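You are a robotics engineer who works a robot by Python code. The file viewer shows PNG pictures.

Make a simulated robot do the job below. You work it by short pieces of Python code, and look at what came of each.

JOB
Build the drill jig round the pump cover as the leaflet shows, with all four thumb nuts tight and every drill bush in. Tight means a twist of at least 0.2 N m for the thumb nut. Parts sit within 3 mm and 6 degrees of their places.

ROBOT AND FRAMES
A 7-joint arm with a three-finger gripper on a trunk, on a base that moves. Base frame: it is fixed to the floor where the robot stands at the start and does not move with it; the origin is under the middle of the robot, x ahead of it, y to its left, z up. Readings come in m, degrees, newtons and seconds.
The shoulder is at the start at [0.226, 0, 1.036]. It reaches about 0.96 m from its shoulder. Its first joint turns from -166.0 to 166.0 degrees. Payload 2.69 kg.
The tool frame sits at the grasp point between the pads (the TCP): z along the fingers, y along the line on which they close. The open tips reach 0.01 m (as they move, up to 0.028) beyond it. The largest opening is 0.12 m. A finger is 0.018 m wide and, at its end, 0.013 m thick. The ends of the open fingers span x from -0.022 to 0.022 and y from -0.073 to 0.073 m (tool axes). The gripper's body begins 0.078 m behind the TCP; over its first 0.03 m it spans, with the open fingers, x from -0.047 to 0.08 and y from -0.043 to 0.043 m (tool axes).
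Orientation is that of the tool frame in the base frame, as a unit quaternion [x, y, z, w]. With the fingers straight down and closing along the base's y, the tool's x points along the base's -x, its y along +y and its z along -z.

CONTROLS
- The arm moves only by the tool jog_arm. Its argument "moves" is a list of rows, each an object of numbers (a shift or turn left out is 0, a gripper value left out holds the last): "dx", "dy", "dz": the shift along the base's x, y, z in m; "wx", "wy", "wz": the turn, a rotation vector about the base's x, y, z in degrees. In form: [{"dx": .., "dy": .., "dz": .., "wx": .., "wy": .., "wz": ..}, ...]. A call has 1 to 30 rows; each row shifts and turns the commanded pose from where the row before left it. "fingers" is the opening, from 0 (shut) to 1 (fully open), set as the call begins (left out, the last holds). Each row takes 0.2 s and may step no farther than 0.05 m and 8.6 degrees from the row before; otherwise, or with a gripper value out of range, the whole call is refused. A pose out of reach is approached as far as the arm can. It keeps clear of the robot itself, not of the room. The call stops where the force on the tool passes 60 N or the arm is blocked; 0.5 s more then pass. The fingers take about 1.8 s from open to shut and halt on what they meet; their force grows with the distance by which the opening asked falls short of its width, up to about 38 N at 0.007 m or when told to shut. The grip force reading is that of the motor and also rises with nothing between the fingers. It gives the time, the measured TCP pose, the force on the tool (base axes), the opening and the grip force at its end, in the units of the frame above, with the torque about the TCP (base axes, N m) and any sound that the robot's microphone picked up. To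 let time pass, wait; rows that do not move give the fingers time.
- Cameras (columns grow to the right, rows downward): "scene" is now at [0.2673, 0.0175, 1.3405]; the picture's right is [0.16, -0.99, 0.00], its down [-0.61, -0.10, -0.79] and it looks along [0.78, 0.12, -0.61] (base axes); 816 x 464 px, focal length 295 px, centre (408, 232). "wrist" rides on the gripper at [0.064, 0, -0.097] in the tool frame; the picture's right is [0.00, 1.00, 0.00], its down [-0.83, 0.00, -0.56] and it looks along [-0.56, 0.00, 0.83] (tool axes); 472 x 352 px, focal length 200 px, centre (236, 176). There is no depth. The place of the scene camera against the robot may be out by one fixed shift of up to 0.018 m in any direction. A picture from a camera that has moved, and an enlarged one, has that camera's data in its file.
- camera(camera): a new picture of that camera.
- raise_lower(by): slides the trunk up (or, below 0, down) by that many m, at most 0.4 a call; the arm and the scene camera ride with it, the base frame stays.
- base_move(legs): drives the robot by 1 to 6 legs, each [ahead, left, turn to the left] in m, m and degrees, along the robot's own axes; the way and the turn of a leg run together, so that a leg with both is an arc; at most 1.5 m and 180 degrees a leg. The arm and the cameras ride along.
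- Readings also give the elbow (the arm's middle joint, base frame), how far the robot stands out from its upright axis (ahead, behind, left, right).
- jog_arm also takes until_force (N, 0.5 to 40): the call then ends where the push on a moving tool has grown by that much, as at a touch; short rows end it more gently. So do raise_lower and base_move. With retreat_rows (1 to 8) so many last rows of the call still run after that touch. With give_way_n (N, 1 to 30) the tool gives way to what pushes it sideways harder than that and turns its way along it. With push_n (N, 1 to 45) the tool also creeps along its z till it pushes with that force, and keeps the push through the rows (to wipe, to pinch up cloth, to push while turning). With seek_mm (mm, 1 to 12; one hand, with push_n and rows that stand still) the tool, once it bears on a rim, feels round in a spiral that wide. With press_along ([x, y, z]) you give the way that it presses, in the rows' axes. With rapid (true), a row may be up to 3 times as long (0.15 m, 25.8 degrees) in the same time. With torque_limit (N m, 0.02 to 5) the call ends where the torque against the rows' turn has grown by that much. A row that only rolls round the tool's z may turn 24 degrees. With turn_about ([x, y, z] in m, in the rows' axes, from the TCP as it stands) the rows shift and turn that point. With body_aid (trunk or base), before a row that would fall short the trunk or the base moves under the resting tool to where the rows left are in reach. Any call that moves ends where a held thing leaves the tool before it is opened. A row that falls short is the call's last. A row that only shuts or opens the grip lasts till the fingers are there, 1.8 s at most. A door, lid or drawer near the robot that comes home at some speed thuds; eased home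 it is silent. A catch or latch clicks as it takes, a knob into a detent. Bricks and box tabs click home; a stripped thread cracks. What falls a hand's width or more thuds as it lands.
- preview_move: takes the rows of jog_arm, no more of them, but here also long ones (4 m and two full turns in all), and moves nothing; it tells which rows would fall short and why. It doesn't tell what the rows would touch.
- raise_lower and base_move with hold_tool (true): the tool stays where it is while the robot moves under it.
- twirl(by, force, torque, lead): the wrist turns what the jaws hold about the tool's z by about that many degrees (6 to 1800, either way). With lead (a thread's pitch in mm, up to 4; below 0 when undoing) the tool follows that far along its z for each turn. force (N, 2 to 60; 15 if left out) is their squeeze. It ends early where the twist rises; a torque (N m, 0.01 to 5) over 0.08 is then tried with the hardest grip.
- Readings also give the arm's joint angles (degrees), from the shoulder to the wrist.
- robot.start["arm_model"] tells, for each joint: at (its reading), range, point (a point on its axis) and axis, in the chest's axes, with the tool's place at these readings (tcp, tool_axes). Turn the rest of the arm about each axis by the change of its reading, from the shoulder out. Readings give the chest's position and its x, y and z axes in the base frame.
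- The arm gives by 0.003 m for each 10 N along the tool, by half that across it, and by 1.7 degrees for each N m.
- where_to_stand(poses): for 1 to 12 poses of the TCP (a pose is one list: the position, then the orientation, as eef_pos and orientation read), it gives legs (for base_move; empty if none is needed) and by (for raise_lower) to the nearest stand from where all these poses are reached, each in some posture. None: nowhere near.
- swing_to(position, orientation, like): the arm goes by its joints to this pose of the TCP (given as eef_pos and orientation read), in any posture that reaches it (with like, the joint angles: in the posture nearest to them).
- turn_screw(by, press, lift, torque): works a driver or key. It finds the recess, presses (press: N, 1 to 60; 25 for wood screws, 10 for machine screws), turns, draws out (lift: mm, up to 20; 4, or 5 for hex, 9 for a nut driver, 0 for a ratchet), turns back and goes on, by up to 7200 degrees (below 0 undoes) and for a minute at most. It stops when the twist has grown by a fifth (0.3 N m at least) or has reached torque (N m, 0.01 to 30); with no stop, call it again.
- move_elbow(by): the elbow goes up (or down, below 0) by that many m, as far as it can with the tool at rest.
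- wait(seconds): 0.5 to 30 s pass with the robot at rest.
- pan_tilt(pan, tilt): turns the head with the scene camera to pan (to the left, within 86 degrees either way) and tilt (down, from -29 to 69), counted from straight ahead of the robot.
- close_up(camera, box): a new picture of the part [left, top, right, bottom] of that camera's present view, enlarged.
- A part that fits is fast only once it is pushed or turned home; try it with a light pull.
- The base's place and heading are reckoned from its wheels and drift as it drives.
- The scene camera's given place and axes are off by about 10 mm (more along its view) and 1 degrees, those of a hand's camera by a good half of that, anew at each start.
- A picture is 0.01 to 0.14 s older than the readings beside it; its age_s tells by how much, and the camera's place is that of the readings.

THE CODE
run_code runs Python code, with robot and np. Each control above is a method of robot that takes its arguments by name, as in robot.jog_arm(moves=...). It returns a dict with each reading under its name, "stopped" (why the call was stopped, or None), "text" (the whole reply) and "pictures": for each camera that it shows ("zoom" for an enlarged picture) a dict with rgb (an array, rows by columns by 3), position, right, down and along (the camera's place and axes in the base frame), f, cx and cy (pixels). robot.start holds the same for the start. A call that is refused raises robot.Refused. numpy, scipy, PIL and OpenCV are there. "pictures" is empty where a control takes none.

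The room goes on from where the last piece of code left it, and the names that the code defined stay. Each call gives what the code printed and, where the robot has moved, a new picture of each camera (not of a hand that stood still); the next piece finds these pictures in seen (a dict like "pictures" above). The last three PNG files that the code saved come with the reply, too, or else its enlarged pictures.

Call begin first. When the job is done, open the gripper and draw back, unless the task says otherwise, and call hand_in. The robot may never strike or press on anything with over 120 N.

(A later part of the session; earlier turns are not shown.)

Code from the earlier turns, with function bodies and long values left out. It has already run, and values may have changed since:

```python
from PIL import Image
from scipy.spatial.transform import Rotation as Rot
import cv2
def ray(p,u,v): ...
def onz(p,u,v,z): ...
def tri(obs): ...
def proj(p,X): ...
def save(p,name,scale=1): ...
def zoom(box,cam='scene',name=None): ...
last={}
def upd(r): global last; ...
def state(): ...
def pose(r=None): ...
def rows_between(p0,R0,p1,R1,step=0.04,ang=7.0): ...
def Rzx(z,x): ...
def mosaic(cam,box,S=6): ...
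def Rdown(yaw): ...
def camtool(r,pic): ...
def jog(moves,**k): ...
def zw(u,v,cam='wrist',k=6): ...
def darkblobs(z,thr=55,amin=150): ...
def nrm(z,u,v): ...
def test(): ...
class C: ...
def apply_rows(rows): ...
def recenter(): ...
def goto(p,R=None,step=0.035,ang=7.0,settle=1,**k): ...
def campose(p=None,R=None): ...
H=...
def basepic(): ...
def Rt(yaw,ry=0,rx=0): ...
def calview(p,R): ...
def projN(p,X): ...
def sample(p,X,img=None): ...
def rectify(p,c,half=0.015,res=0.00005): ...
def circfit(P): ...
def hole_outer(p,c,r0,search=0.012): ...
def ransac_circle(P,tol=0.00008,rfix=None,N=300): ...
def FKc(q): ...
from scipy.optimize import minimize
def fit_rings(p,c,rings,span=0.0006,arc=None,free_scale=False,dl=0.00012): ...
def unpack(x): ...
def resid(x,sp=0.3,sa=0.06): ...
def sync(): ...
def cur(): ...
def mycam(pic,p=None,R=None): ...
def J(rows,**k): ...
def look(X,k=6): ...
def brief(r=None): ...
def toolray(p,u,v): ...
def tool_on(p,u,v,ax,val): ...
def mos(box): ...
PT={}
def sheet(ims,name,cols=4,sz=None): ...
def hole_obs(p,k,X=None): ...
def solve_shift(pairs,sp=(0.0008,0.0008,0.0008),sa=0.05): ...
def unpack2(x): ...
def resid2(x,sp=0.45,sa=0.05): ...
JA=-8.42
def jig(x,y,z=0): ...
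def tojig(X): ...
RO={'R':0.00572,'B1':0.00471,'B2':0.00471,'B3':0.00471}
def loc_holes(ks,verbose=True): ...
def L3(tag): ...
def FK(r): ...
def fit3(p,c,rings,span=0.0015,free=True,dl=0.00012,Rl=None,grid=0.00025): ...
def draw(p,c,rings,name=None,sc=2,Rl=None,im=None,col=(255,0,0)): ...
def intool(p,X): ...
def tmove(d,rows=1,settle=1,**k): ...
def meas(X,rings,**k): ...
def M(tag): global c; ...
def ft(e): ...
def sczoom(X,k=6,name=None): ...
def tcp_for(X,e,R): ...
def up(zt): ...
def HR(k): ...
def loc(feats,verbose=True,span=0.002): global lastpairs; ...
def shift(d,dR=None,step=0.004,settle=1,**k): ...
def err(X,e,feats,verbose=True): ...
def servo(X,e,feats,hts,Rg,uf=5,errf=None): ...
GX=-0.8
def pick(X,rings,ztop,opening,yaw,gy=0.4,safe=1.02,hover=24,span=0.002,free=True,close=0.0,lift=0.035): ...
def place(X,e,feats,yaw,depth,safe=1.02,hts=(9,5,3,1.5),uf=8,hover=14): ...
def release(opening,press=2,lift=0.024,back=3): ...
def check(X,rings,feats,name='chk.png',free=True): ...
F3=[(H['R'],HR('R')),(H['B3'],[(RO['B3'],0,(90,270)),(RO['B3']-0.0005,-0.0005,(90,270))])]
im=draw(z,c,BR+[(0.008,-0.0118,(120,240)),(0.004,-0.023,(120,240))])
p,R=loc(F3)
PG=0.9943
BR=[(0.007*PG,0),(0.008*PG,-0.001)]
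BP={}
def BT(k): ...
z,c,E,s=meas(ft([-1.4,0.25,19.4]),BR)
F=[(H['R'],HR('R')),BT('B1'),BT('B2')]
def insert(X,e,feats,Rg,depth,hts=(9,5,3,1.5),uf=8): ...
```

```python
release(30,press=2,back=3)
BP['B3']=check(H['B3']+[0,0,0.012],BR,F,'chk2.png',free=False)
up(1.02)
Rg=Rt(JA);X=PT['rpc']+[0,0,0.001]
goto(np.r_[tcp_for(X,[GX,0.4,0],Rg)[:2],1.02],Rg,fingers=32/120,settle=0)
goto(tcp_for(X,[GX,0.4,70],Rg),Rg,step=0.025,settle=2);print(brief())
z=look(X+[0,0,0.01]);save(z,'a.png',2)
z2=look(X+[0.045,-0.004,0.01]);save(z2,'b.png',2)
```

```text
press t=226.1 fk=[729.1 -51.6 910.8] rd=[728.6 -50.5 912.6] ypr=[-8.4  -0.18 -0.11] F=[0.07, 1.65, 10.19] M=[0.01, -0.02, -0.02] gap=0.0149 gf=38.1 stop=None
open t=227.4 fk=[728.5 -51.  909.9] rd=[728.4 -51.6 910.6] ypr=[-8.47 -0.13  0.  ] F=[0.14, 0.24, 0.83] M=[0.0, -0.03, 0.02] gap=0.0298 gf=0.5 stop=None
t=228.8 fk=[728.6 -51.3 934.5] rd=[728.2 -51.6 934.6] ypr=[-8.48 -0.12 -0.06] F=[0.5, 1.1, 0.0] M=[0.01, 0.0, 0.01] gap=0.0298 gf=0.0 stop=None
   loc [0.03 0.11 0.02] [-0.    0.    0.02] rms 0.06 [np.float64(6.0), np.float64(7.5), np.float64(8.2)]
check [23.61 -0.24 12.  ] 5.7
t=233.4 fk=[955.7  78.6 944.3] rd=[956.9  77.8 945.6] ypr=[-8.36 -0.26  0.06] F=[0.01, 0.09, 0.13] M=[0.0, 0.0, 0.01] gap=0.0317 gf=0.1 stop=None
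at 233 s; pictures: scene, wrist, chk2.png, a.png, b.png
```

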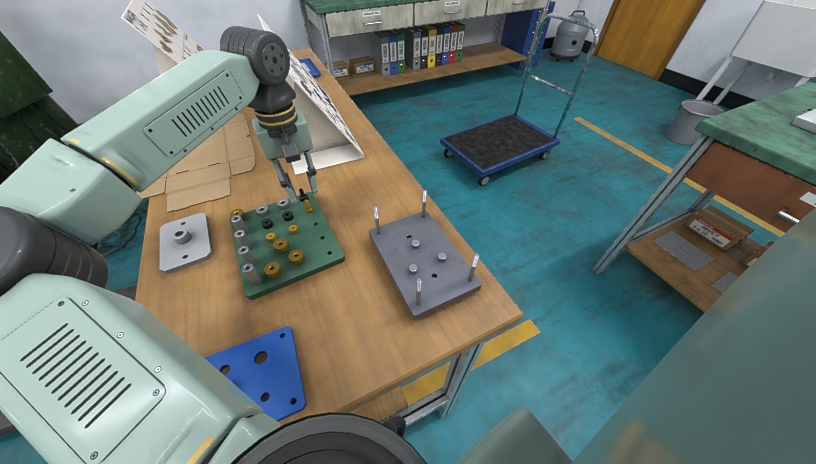

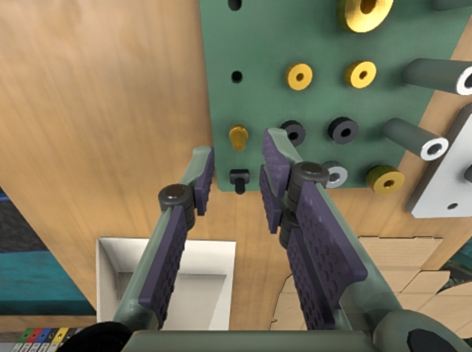

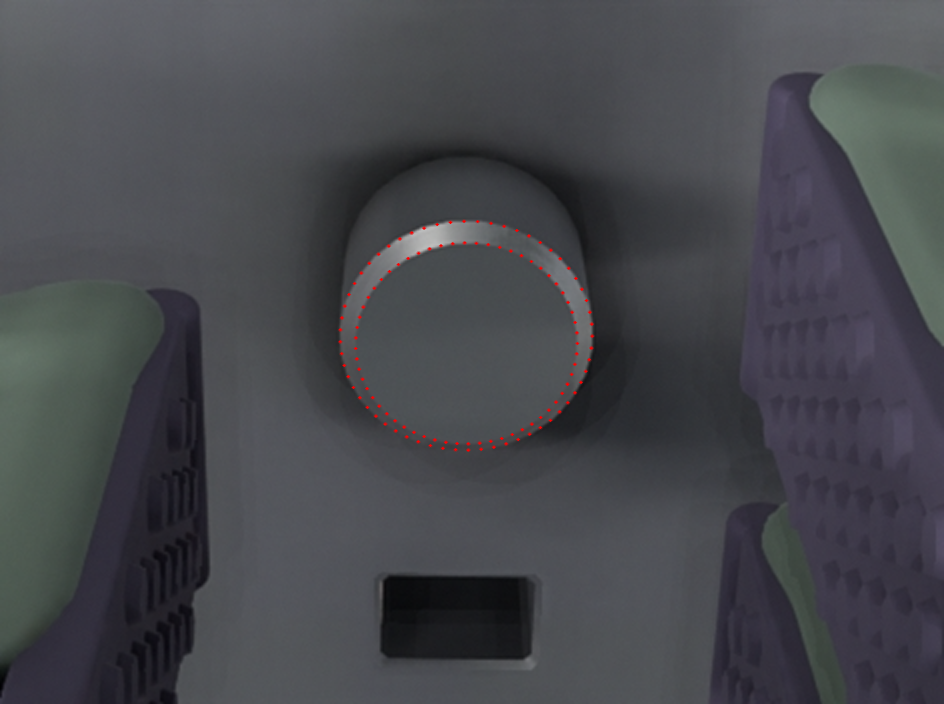

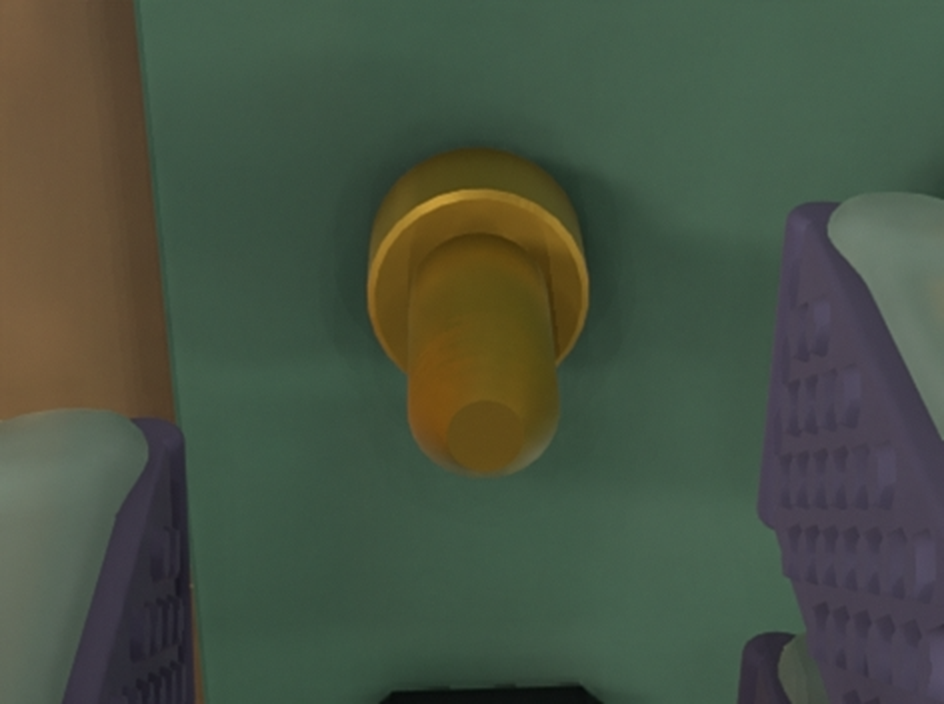

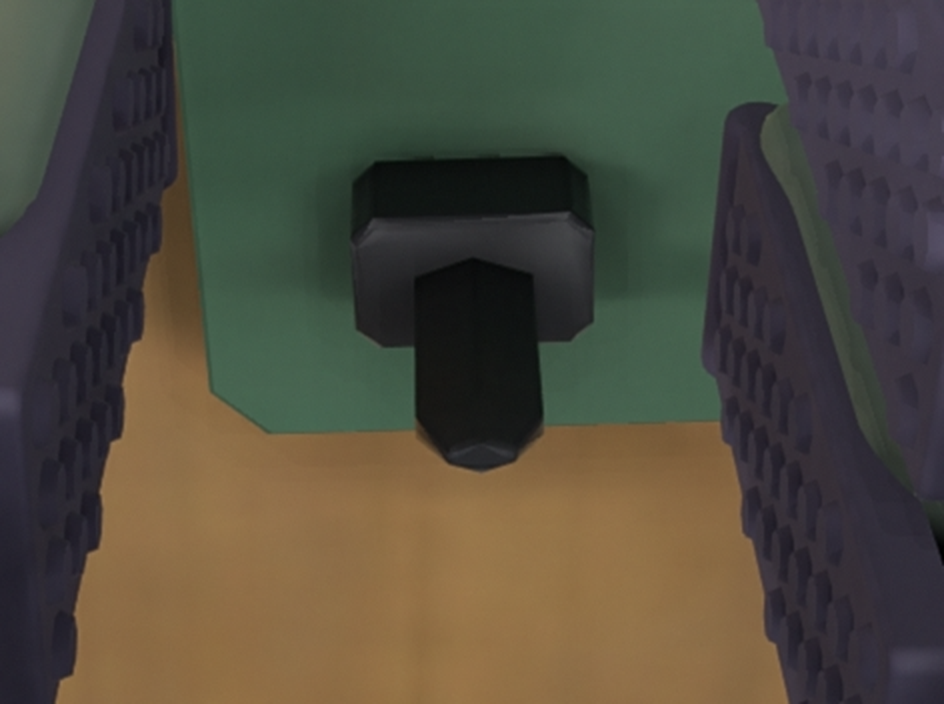

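```python
PR=[(0.0075*PG,0,(60,300)),(0.008*PG,-0.0005,(60,300))]
c,s=fit3(z,X,PR);print(c*1000,s)
for h in (24,25,26,27,28):
    a=onz(z,485/2,437/2,c[2]+h*1e-3);b_=onz(z,523/2,437/2,c[2]+h*1e-3);print(h,(a-c)*1000,np.linalg.norm(a-b_)*1000)
_=draw(z,c,PR+[(0.008,-0.008,(120,240)),(0.005,0,(90,270)),(0.0024,0.026),(0.005,0.022)],'a.png')
zc=c[2]
cor=[onz(z2,u/2,v/2,zc) for u,v in [(352,240),(371,218),(573,212),(594,232),(594,323),(573,341),(383,347),(357,330)]]
print(np.round(np.array(cor)*1000,1),np.mean(cor,0))
```

```text
[956.074   79.8997 875.6542] 6.1133832931518555
24 [-0.5122 -0.0029 24.    ] 2.4021182372158294
25 [-0.983   0.0292 25.    ] 2.384774529362119
26 [-1.4538  0.0614 26.    ] 2.3674308215083957
27 [-1.9246  0.0936 27.    ] 2.350087113654686
28 [-2.3954  0.1257 28.    ] 2.3327434058009757
[[ 994.9   66.4  875.7]
 [ 993.1   68.3  875.7]
 [ 994.6   84.4  875.7]
 [ 996.7   85.9  875.7]
 [1005.7   85.2  875.7]
 [1007.3   83.3  875.7]
 [1005.8   67.5  875.7]
 [1003.8   65.6  875.7]] [1.0002 0.0758 0.8757]
at 233 s; pictures: a.png
```

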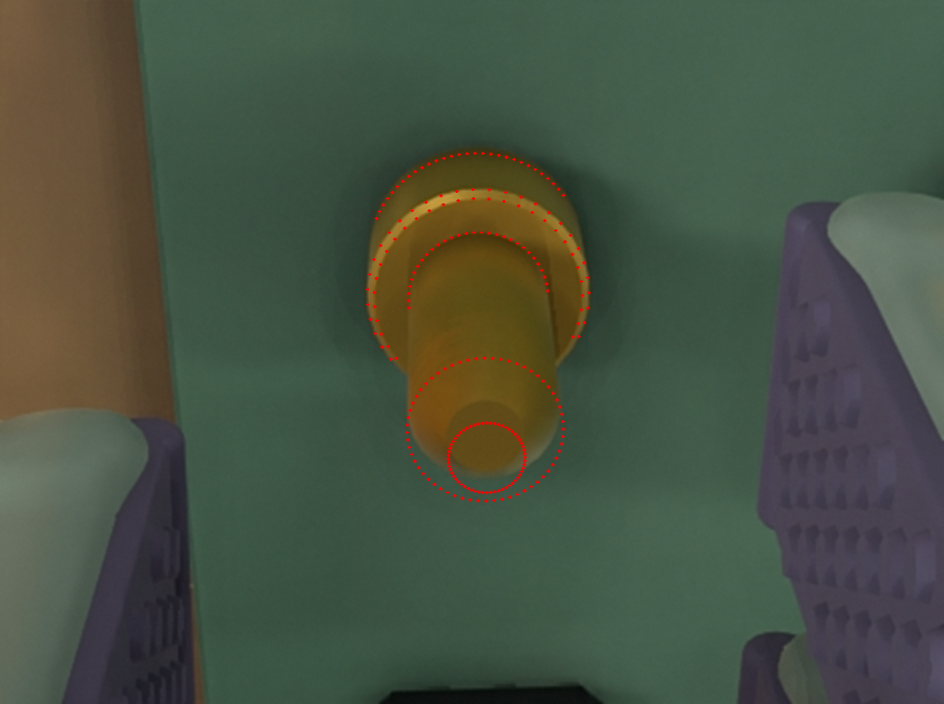

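```python
PT['dp']=np.mean(cor,0)
E=pick(c,PR,21.2,32,JA,safe=0.94,hover=22,lift=0.04)
z=look(ft([GX,0.4,14]));save(z,'a.png',2)
ct,s=fit3(z,ft(E-[0,0,23]),[(0.0024,0)],free=False,span=0.001);print('tip',intool(z,ct),s)
_=sczoom(ft([0,0,30]),name='b.png')
```

```text
pick err [-0.56  0.44 22.12] score 7.3 X [956.9  79.7 875.5]
   pick err [ 0.35  0.38 12.94] score 7.5 X [956.5  78.9 875.5]
   pick err [0.1  0.23 6.34] score 7.2 X [956.1  79.4 875.1]
   pick err [-0.52 -0.55 -1.32] score 7.1 X [956.5  79.8 875.8]
   pick err [-0.31 -0.07 -0.14] score 7.3 X [956.   79.3 876. ]
closed t=239.4 fk=[954.5  78.6 896.6] rd=[956.4  79.4 897.5] ypr=[-8.51 -0.25 -0.02] F=[-0.22, 0.2, -0.15] M=[-0.01, -0.03, 0.01] gap=0.0152 gf=38.2 stop=None
t=240.5 fk=[955.9  79.3 905.7] rd=[956.5  79.  906.2] ypr=[-8.37 -0.34  0.  ] F=[1.6, 0.3, 0.2] M=[-0.01, 0.04, 0.02] gap=0.0152 gf=37.4 stop=None
t=241.5 fk=[955.3  80.7 936.8] rd=[955.8  81.2 937.9] ypr=[-8.46 -0.38  0.06] F=[-0.2, -0.8, -0.1] M=[0.01, 0.03, -0.01] gap=0.0152 gf=37.7 stop=None
in hand [-1.1043  0.2838 21.5807] 5.557486057281494
tip [-1.2692  0.2261 -1.4183] 4.90192174911499
at 241 s; pictures: scene, wrist, inhand.png, a.png, b.png
```

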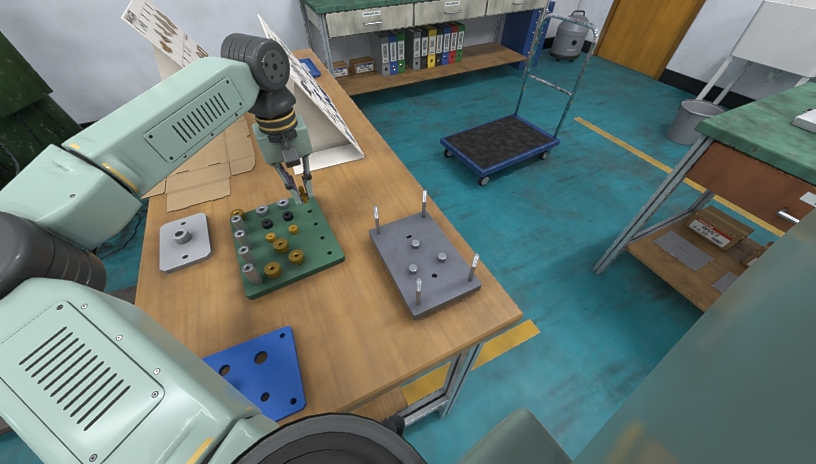

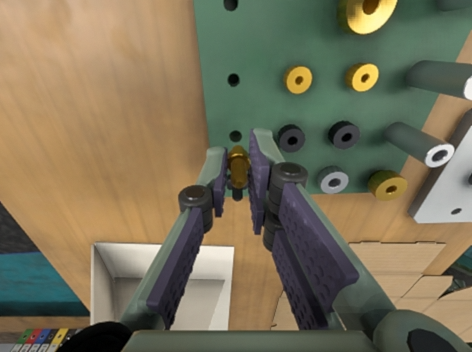

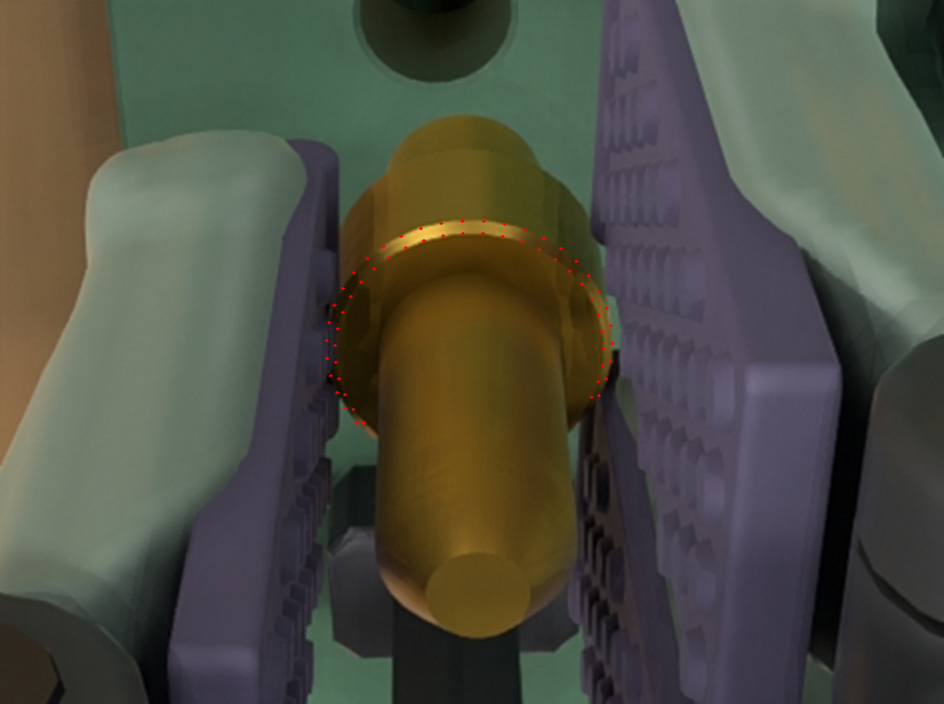

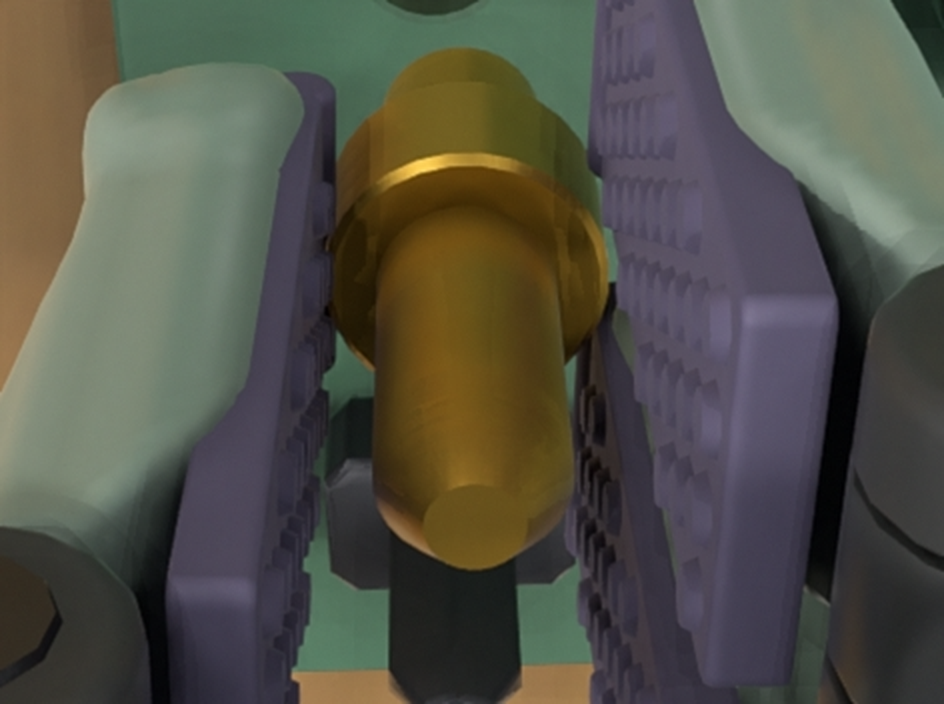

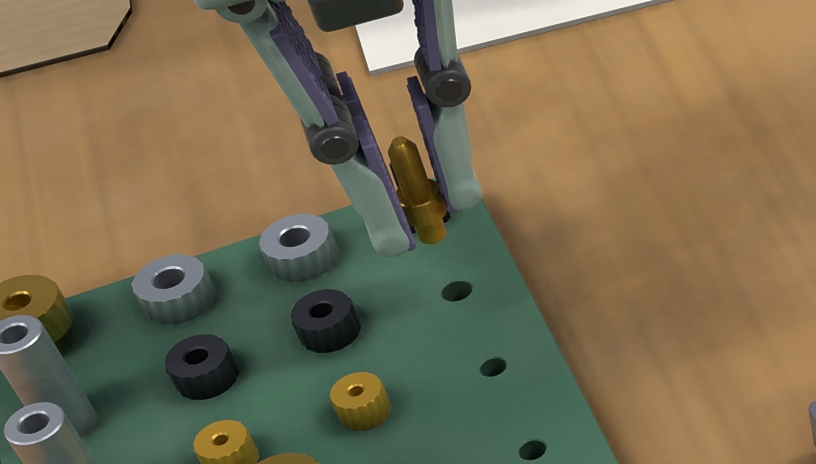

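```python
for L_ in (10,11,12,13,14):
    print(L_,projN(z,ft(E+[5,0,9+L_]))*2)
Rg=Rt(JA+90);Eb=E+[0.1,0,21]
up(1.02)
goto(np.r_[tcp_for(H['R'],Eb,Rg)[:2],1.02],Rg,settle=0)
goto(tcp_for(H['R']+[0,0,0.018],Eb,Rg),Rg,step=0.025,settle=2);print(brief())
def HA(k,yaw,half=90): return (H[k],[(RO[k],0,(180+yaw-half,180+yaw+half)),(RO[k]-0.0005,-0.0005,(180+yaw-half,180+yaw+half))])
F=[BT('B1'),BT('B3')]
d,_=err(H['R'],Eb,F)
d,_=err(H['R'],Eb,F+[HA('R',JA+90)])
p,R=loc(F);z=mycam(look(H['R']),p,R);_=draw(z,H['R'],HR('R'),'a.png')
_=sczoom(ft([0,0,30]),name='b.png')
```

```text
10 [463.0979  59.7897]
11 [462.8138  52.9841]
12 [462.533   46.2556]
13 [462.2554  39.6029]
14 [461.9808  33.0248]
t=246.8 fk=[654.4 -41.  942.4] rd=[654.4 -41.5 942.4] ypr=[81.79 -0.05  0.38] F=[-0.14, -0.2, -1.19] M=[-0.01, -0.01, 0.04] gap=0.0152 gf=38.0 stop=None
   loc [-0.57  0.29  0.22] [-0.    0.   -0.05] rms 0.2 [np.float64(5.5), np.float64(5.7)]
   part-target (mm) [-1.51  0.35 19.75] ypr [81.75 -0.05  0.39]
   loc [-0.57  0.27  0.09] [-0.01 -0.02 -0.01] rms 0.54 [np.float64(5.5), np.float64(5.9), np.float64(7.0)]
   part-target (mm) [-1.5   0.32 19.63] ypr [81.78 -0.04  0.36]
   loc [-0.57  0.3   0.21] [-0.    0.   -0.05] rms 0.2 [np.float64(5.5), np.float64(5.7)]
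at 247 s; pictures: scene, wrist, a.png, b.png
```

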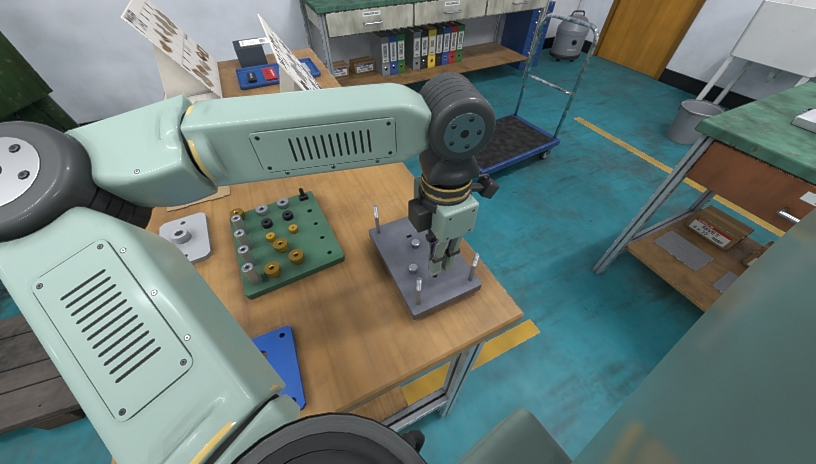

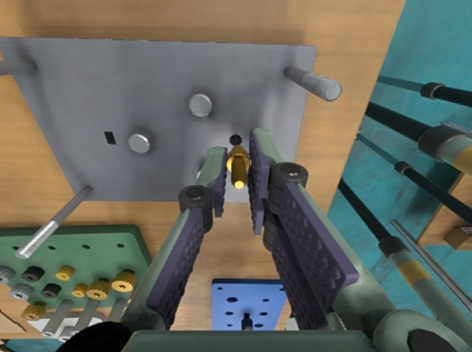

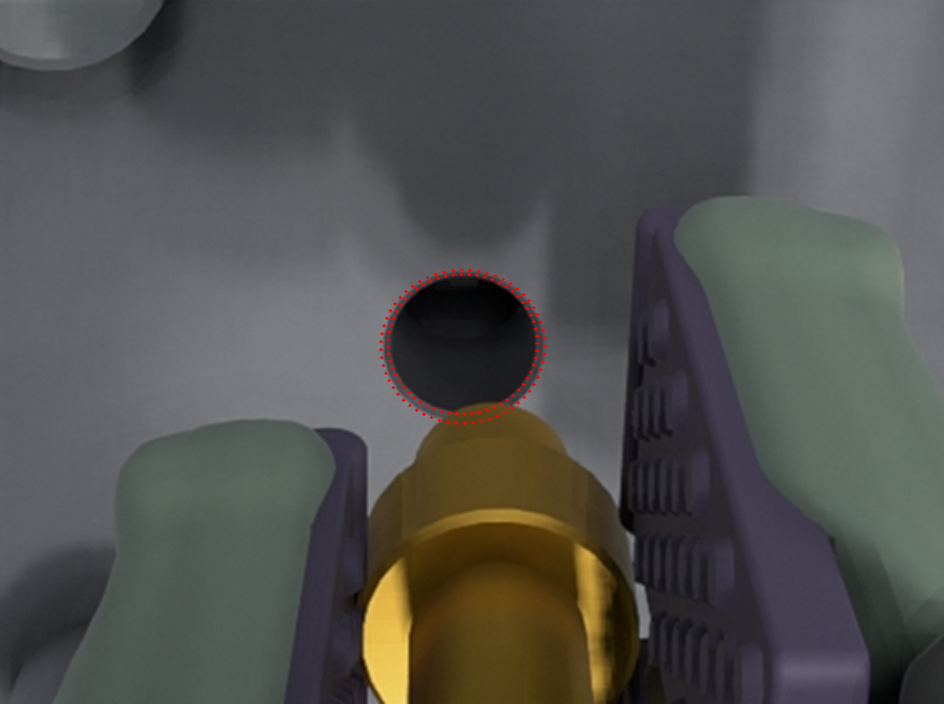

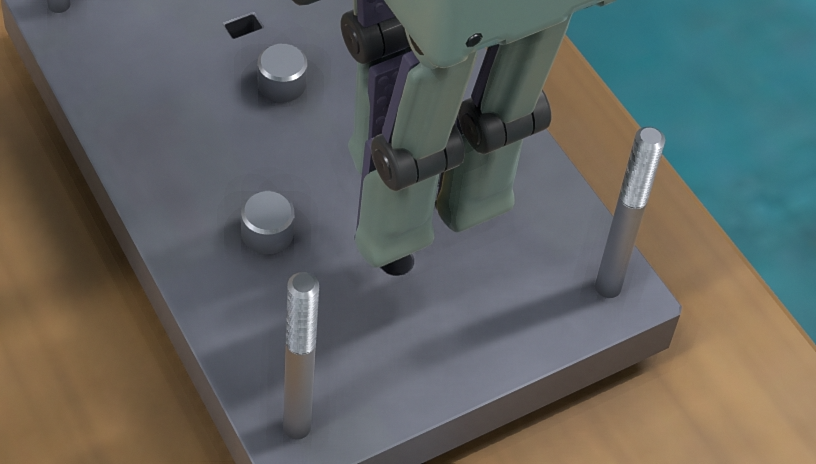

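```python
d=insert(H['R'],Eb,F,Rg,12,hts=(11,7,4.5,2.5))
```

```text
loc [-0.57  0.3   0.22] [-0.    0.   -0.05] rms 0.2 [np.float64(5.4), np.float64(5.8)]
   part-target (mm) [-1.51  0.35 19.75] ypr [81.75 -0.05  0.39]
   loc [-0.49  0.2   0.07] [-0.    0.01 -0.08] rms 0.26 [np.float64(5.3), np.float64(5.9)]
   part-target (mm) [ 0.49  0.48 11.19] ypr [81.25 -0.33 -0.35]
   loc [-0.28  0.4  -0.21] [-0.    0.01 -0.04] rms 0.19 [np.float64(5.4), np.float64(6.0)]
   part-target (mm) [ 0.11 -0.1   6.23] ypr [81.77  0.16 -0.13]
   loc [-0.15 -0.2   0.31] [-0.    0.   -0.02] rms 0.09 [np.float64(5.4), np.float64(5.9)]
   part-target (mm) [ 0.2  -0.13  3.94] ypr [81.73  0.07 -0.12]
   loc [0.27 0.8  0.22] [-0.    0.   -0.03] rms 0.15 [np.float64(5.7), np.float64(5.9)]
   part-target (mm) [ 0.05 -0.33  3.12] ypr [81.75  0.25 -0.03]
t=253.9 fk=[655.2 -41.1 911.6] rd=[656.  -40.8 911.4] ypr=[81.78  0.13 -0.11] F=[-0.5, -0.5, 0.1] M=[0.01, 0.02, 0.04] gap=0.0152 gf=38.1 stop=stopped in row 18: the force on the tool changed by as much as was asked; the commanded pose now lies on the row's line, as far along as the tool got
t=254.4 fk=[655.2 -41.1 911.6] rd=[656.  -40.8 911.4] ypr=[81.78  0.13 -0.11] F=[-0.09, 0.13, 0.65] M=[0.01, 0.02, -0.01] gap=0.0152 gf=37.9 stop=None
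   loc [-0.22  0.2   0.34] [-0.    0.   -0.05] rms 0.16 [np.float64(6.1), np.float64(6.0)]
   part-target (mm) [  0.02  -0.02 -10.91] ypr [81.73  0.13 -0.11]
at 254 s; pictures: scene, wrist, 625_zoom.png, 628_zoom.png, 629_zoom.png
```

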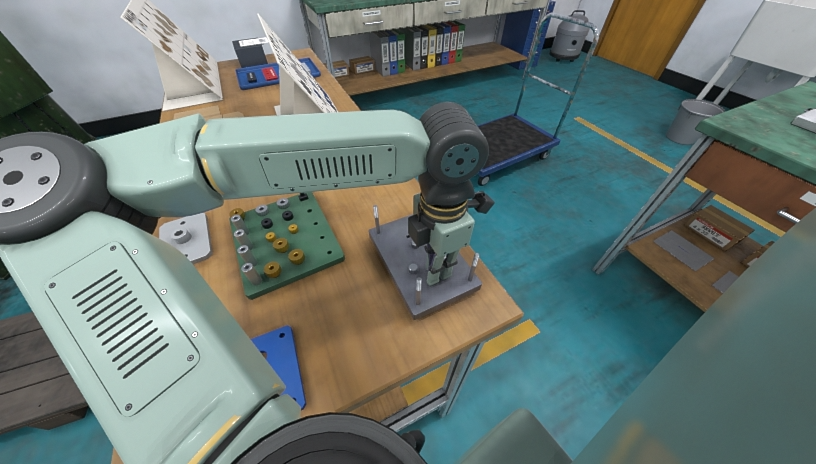

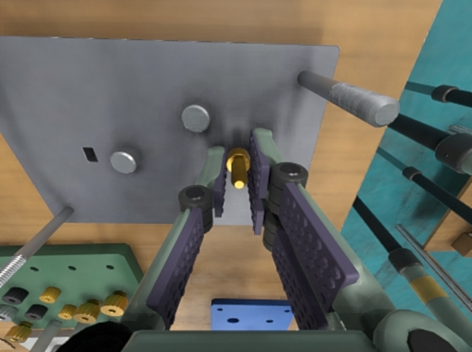

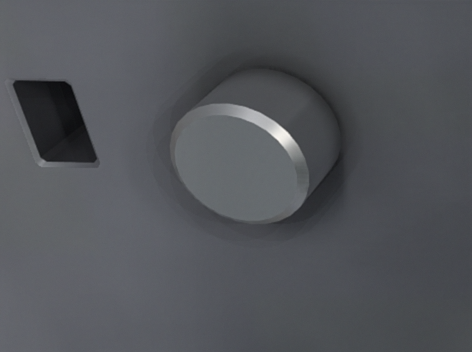

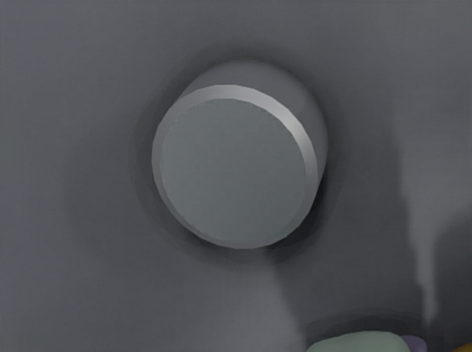

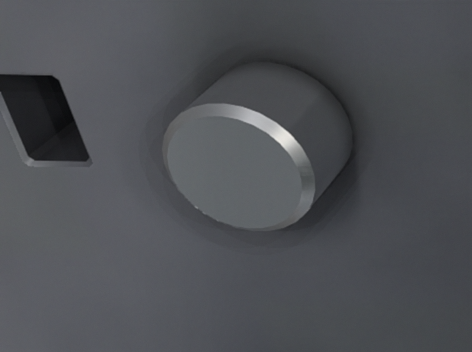

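```python
release(28,press=5,back=3,lift=0.045)
PRj=[(r_,dz,(150,390)) for r_,dz,_ in PR]
cR=check(H['R']+[0,0,0.009],PRj,F,'chk2.png')
up(1.02)
TA=-5.3
Rg=Rt(TA);X=PT['dp'].copy()
goto(np.r_[tcp_for(X,[GX,0,0],Rg)[:2],1.02],Rg,fingers=34/120,settle=0)
goto(tcp_for(X,[GX,0,45],Rg),Rg,step=0.025,settle=2);print(brief())
z=look(X+[0,0,0.008]);save(z,'a.png',2)
g=rectify(z,X,0.016,0.00004).astype(float);Image.fromarray((255*(g/255)**0.5).astype(np.uint8)).save('b.png')
```

```text
press t=255.8 fk=[656.  -41.6 911.6] rd=[656.  -41.1 911.3] ypr=[81.8   0.06 -0.25] F=[0.55, 0.74, 13.35] M=[0.11, 0.03, 0.01] gap=0.0152 gf=37.4 stop=None
open t=257.4 fk=[654.9 -41.3 911.8] rd=[656.  -41.  911.5] ypr=[81.79  0.15 -0.08] F=[-0.31, 0.27, -0.17] M=[-0.01, -0.02, 0.0] gap=0.0281 gf=0.3 stop=None
t=259.6 fk=[654.6 -42.4 954.9] rd=[656.2 -41.5 954.8] ypr=[81.68  0.16 -0.21] F=[-0.6, 0.2, 0.2] M=[-0.03, 0.02, 0.02] gap=0.0281 gf=0.0 stop=None
   loc [-0.3   0.7  -0.45] [0. 0. 0.] rms 0.03 [np.float64(5.0), np.float64(5.6)]
check [-51.88  -0.29  10.43] 7.8
t=265.3 fk=[999.1  74.5 922.9] rd=[999.5  74.2 923.8] ypr=[-5.29 -0.33 -0.09] F=[-0.13, -0.48, -0.22] M=[-0.03, 0.01, 0.0] gap=0.034 gf=0.0 stop=None
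at 265 s; pictures: scene, wrist, chk2.png, a.png, b.png
```

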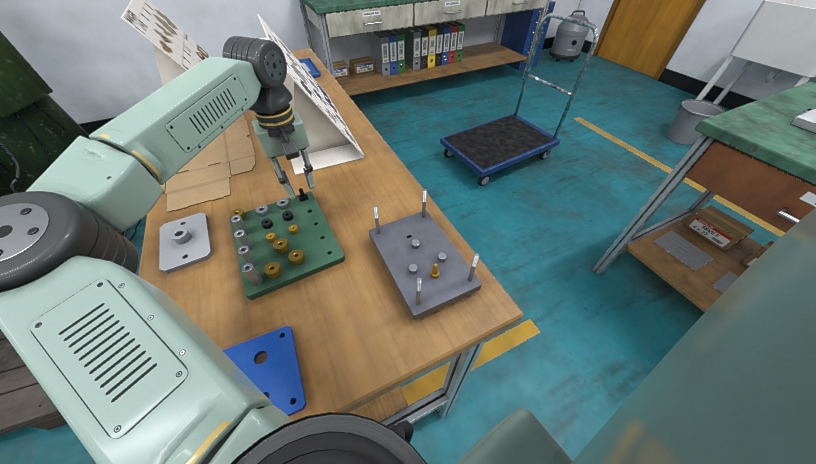

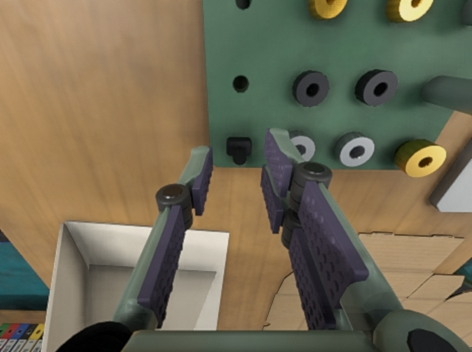

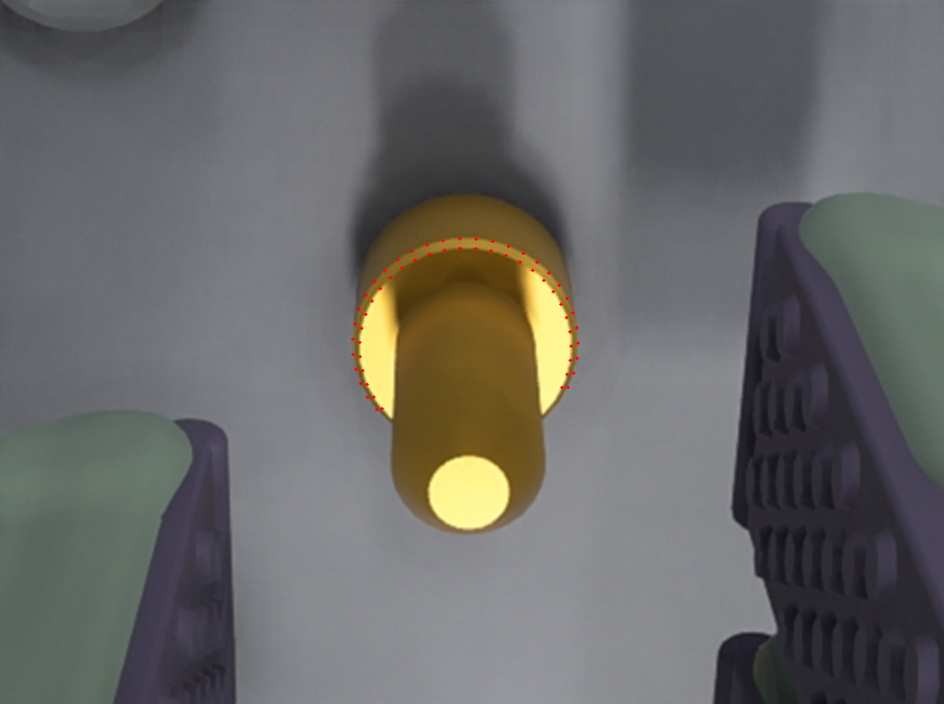

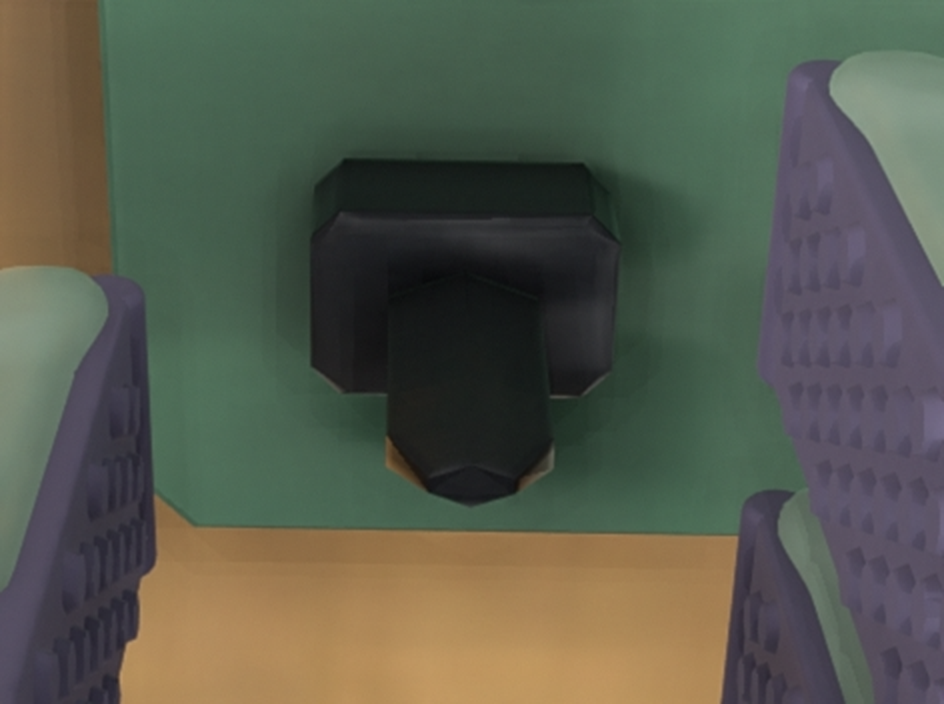

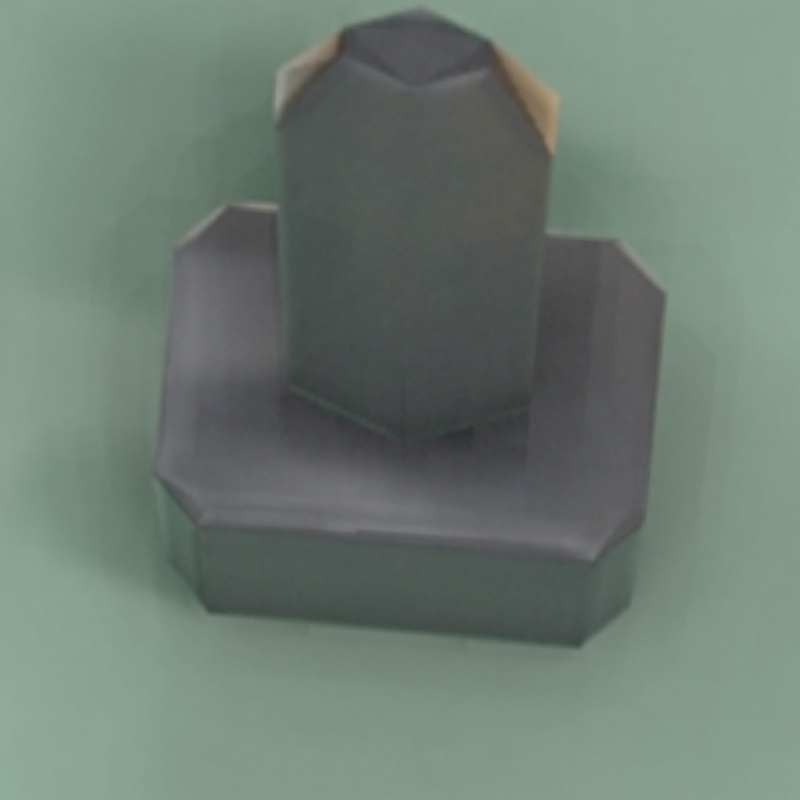

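```python
pp=[(312,239),(340,213),(592,217),(620,243),(611,373),(582,398),(343,394),(312,367)]
for zc in (0.873,0.875,0.877):
    cor=np.array([onz(z,u/2,v/2,zc) for u,v in pp]);cc=cor.mean(0);loc_=Rot.from_euler('z',-TA,degrees=True).apply(cor-cc)*1000
    print(zc,cc*1000,np.round(loc_[:,:2],2).tolist())
    for hh in (8,9,10): print('  ',hh,[np.round(Rot.from_euler('z',-TA,degrees=True).apply(onz(z,u/2,v/2,zc-hh*1e-3)-cc)*1000,2)[:2] for u,v in [(345,159),(583,164)]])
def segpts(segs,dl=0.00012,ds=0.0004):
    A=[];B=[]
    for a,b in segs:
        a=np.array(a,float)*1e-3;b=np.array(b,float)*1e-3;L_=np.linalg.norm(b-a);t_=(b-a)/L_
        n=np.cross(t_,[0,0,1]) if abs(t_[2])<0.9 else np.array([0,1.,0]);n/=np.linalg.norm(n)
        P_=a+np.outer(np.linspace(0.08,0.92,max(3,int(L_/ds))),b-a);A.append(P_+n*dl);B.append(P_-n*dl)
    return np.vstack(A),np.vstack(B)
def fitpoly(p,c,yaw,segs,span=0.0015,free=False,yspan=0):
    img=cv2.GaussianBlur(255*(np.asarray(p['rgb']).astype(np.float32)/255)**0.6,(0,0),0.8)
    A,B=segpts(segs);AB=np.vstack([A,B]);n=len(A);c=np.array(c,float);v=c-p['position'];v/=np.linalg.norm(v)
    def cen(x): return c+np.array([x[0],x[1],0])*1e-3+(v*x[3]*1e-2 if len(x)>3 else 0)
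    def score(x):
        s=sample(p,cen(x)+Rot.from_euler('z',yaw+x[2]*5,degrees=True).apply(AB),img);return -np.sqrt(np.linalg.norm(s[:n]-s[n:],axis=1)+1).mean()
    g=np.arange(-span,span+1e-9,0.00025)*1e3
    cand=sorted(((score((a,b,w_/5)),a,b,w_/5) for a in g for b in g for w_ in np.arange(-yspan,yspan+0.1,2)))[:3];best=None
    for _,a,b,w_ in cand:
        x0=np.array([a,b,w_]+([0] if free else []),float)
        o=minimize(score,x0,method='Nelder-Mead',options=dict(xatol=0.004,fatol=1e-4,initial_simplex=np.vstack([x0,x0+0.1*np.eye(len(x0))])))
        if best is None or o.fun<best.fun: best=o
    return cen(best.x),yaw+best.x[2]*5,-best.fun
def drawpoly(p,c,yaw,segs,name=None,sc=2,gamma=0.6):
    im=cv2.resize((255*(np.asarray(p['rgb'])/255.)**gamma).astype(np.uint8),None,fx=sc,fy=sc,interpolation=cv2.INTER_CUBIC)
    A,B=segpts(segs,ds=0.0008)
    for u,v in projN(p,c+Rot.from_euler('z',yaw,degrees=True).apply((A+B)/2))*sc-0.5: cv2.circle(im,(int(round(u*16)),int(round(v*16))),16,(255,0,0),-1,cv2.LINE_AA,4)
    if name: Image.fromarray(im).save(name)
    return im
```

```text
0.873 [1002.2679   75.4246  873.    ] [[-4.66, -9.99], [-6.5, -8.18], [-6.53, 8.05], [-4.75, 9.98], [4.67, 9.99], [6.59, 8.16], [6.58, -7.96], [4.59, -10.04]]
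   8 [array([-6.93, -8.04]), array([-6.88,  7.94])]
   9 [array([-6.52, -8.06]), array([-6.47,  8.03])]
   10 [array([-6.12, -8.08]), array([-6.06,  8.11])]
0.875 [1001.3095   75.4456  875.    ] [[-4.59, -9.86], [-6.41, -8.07], [-6.44, 7.94], [-4.68, 9.84], [4.61, 9.85], [6.5, 8.04], [6.49, -7.85], [4.53, -9.9]]
   8 [array([-6.79, -7.93]), array([-6.73,  7.84])]
   9 [array([-6.38, -7.95]), array([-6.33,  7.92])]
   10 [array([-5.97, -7.97]), array([-5.92,  8.01])]
0.877 [1000.3511   75.4666  877.    ] [[-4.53, -9.72], [-6.32, -7.96], [-6.35, 7.83], [-4.62, 9.7], [4.54, 9.72], [6.41, 7.93], [6.4, -7.74], [4.46, -9.76]]
   8 [array([-6.65, -7.82]), array([-6.59,  7.74])]
   9 [array([-6.24, -7.84]), array([-6.19,  7.82])]
   10 [array([-5.83, -7.86]), array([-5.78,  7.91])]
at 265 s; pictures: none, as the robot has not moved
```

```python
zt=0.8655
def dark_center(X,r0):
    p=look(X);c,r_,q=hole_outer(p,X,r0,search=0.004);return p,c,r_,q
pa,ca,ra,qa=dark_center(np.r_[PT['rpc'][:2],zt],0.0054);pb,cb,rb,qb=dark_center(np.r_[PT['b3'][:2],zt],0.0044)
print(ca,ra,qa,cb,rb,qb,np.linalg.norm(ca-cb))
sheet([draw(pa,ca,[(ra,0)],sc=2),draw(pb,cb,[(rb,0)],sc=2)],'a.png',2)
print(pa['position'])
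```

```text
Traceback (most recent call last):
  File "code19", line 25, in hole_outer
    im=rectify(p,c,search+r0,res).astype(np.float32).mean(2);n=im.shape[0]
       ~~~~~~~^^^^^^^^^^^^^^^^^^^
  File "code19", line 18, in rectify
    return sample(p,X).astype(np.uint8)
           ~~~~~~^^^^^
  File "code19", line 10, in sample
    uv=projN(p,X)-0.5
       ~~~~~^^^^^
  File "code19", line 7, in projN
    d=np.asarray(X)-p['position'];z=d@p['along']
                    ~^^^^^^^^^^^^
TypeError: 'NoneType' object is not subscriptable
at 265 s; pictures: 643_zoom.png
```

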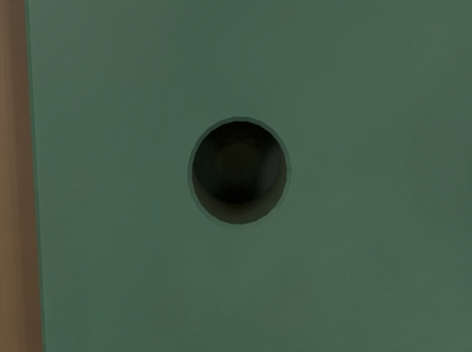

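```python
shift([-0.03,0.003,0.025],step=0.02,settle=2)
pa,ca,ra,qa=dark_center(np.r_[PT['rpc'][:2],zt],0.0054);pb,cb,rb,qb=dark_center(np.r_[PT['b3'][:2],zt],0.0044)
print(ca,ra,qa,cb,rb,qb)
ca,s=fit3(pa,ca,[(0.00595,0),(0.00545,-0.0005)],free=False);cb,s2=fit3(pb,cb,[(0.00495,0),(0.00445,-0.0005)],free=False)
print(ca,cb,np.linalg.norm(ca-cb),s,s2)
kk=0.045/np.linalg.norm(ca-cb);o_=pa['position'];ca2=o_+(ca-o_)*kk;cb2=o_+(cb-o_)*kk;print(ca2,cb2,'pred',2*ca2-cb2)
def octa(a,b,ch,z=0):
    P_=[(-a+ch,-b),(-a,-b+ch),(-a,b-ch),(-a+ch,b),(a-ch,b),(a,b-ch),(a,-b+ch),(a-ch,-b)];return [((*P_[i],z),(*P_[(i+1)%8],z)) for i in range(8)]
oc=octa(6.5,10,1.9)
DS=[oc[i] for i in (0,1,2,3,4,6,7)]+[((6.5,8,0),(6.5,5.6,0)),((6.5,-8,0),(6.5,-5.6,0)),((-6.5,-8,-9),(-6.5,8,-9))]
z=look(X+[0,0,0.008]);c,yw,s=fitpoly(z,np.array([1.0018,0.0754,0.874]),TA,DS,free=True);print(c*1000,yw,s)
sheet([draw(pa,ca,[(0.00595,0),(0.00545,-0.0005)]),drawpoly(z,c,yw,DS)],'a.png',2)
```

```text
[0.9563 0.0798 0.8655] 0.0060403486670266154 0.725 [0.9116 0.084  0.8655] 0.005052303505621912 0.8333333333333334
[0.9563 0.0798 0.8655] [0.9115 0.084  0.8655] 0.0449615954165208 5.1819963455200195 5.2744460105896
[0.9563 0.0798 0.8653] [0.9115 0.084  0.8653] pred [1.0011 0.0756 0.8653]
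[1001.9457   75.5564  873.2975] -5.429331563915686 5.1268310546875
at 266 s; pictures: scene, wrist, a.png
```

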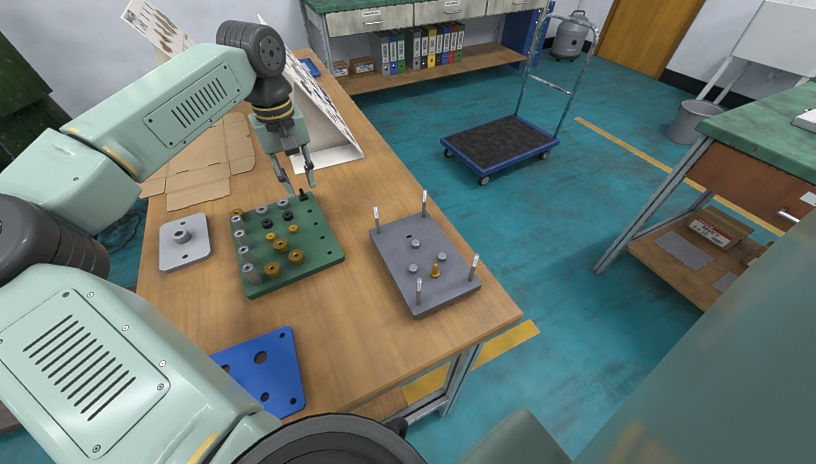

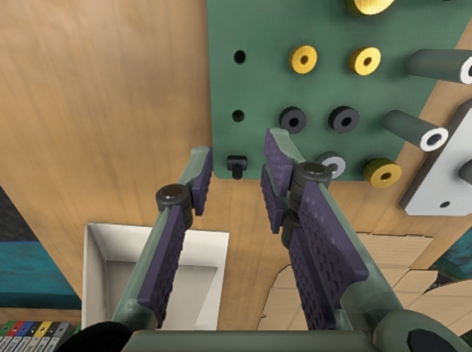

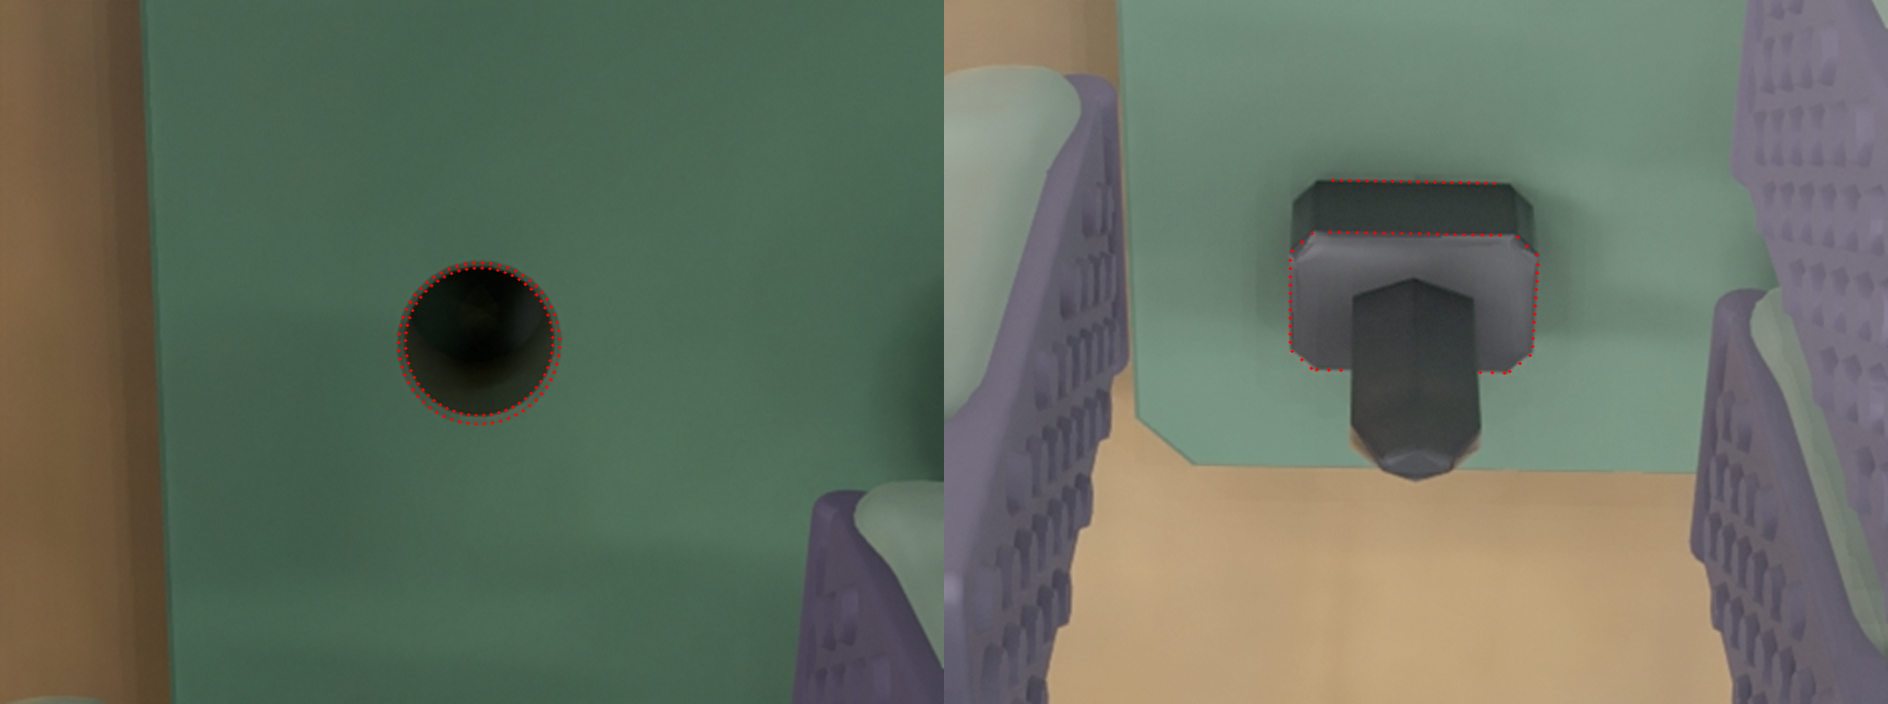

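```python
DS=[(tuple(np.array(a)*[0.994,0.994,1]),tuple(np.array(b)*[0.994,0.994,1])) for a,b in DS]
Rg=Rt(-5.4);e=np.array([-0.9,0,21.2]);st={'X':np.array([1.00135,0.07556,0.8743])}
def ef():
    z=look(st['X']+[0,0,0.006]);c,yw,s=fitpoly(z,st['X'],-5.4,DS,free=True);st['X']=c;st['z']=z;st['yw']=yw
    p,R=cur();d=p+R.apply(e*1e-3)-c
    print('   pick err',np.round(d*1000,2),'score',round(s,1),'X',np.round(c*1000,1),round(yw,2));return d,R
goto(tcp_for(st['X']+[0,0,0.038],e,Rg),Rg,step=0.025,settle=2)
d=servo(None,e,None,[24,14,7,0],Rg,errf=ef,uf=6)
for i in range(3):
    if np.linalg.norm(d[:2])<0.00045 and abs(d[2])<0.0008: break
    shift(-d*0.8);d,_=ef()
print(brief())
_=drawpoly(st['z'],st['X'],st['yw'],DS,'a.png')
```

```text
pick err [-0.97  1.68 37.78] score 4.9 X [1001.3   75.1  873.9] -5.33
   pick err [ 0.49 -0.64 22.57] score 4.9 X [1001.8   75.1  875. ] -5.88
   pick err [ 0.52 -0.85 13.51] score 4.7 X [1001.3   75.7  875.1] -5.47
   pick err [0.21 0.06 5.44] score 5.0 X [1001.4   75.8  876.1] -5.54
   pick err [ 0.27  0.36 -0.74] score 5.0 X [1001.    74.6  875.2] -5.4
   pick err [ 0.37 -0.11  0.02] score 5.1 X [1001.    75.6  875.3] -5.44
t=271.7 fk=[1000.5   75.6  896.5] rd=[1000.1   75.   897.3] ypr=[-5.23 -0.03 -0.03] F=[0.2, 0.3, 0.3] M=[-0.01, 0.01, 0.01] gap=0.034 gf=0.2 stop=None
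at 272 s; pictures: scene, wrist, a.png
```

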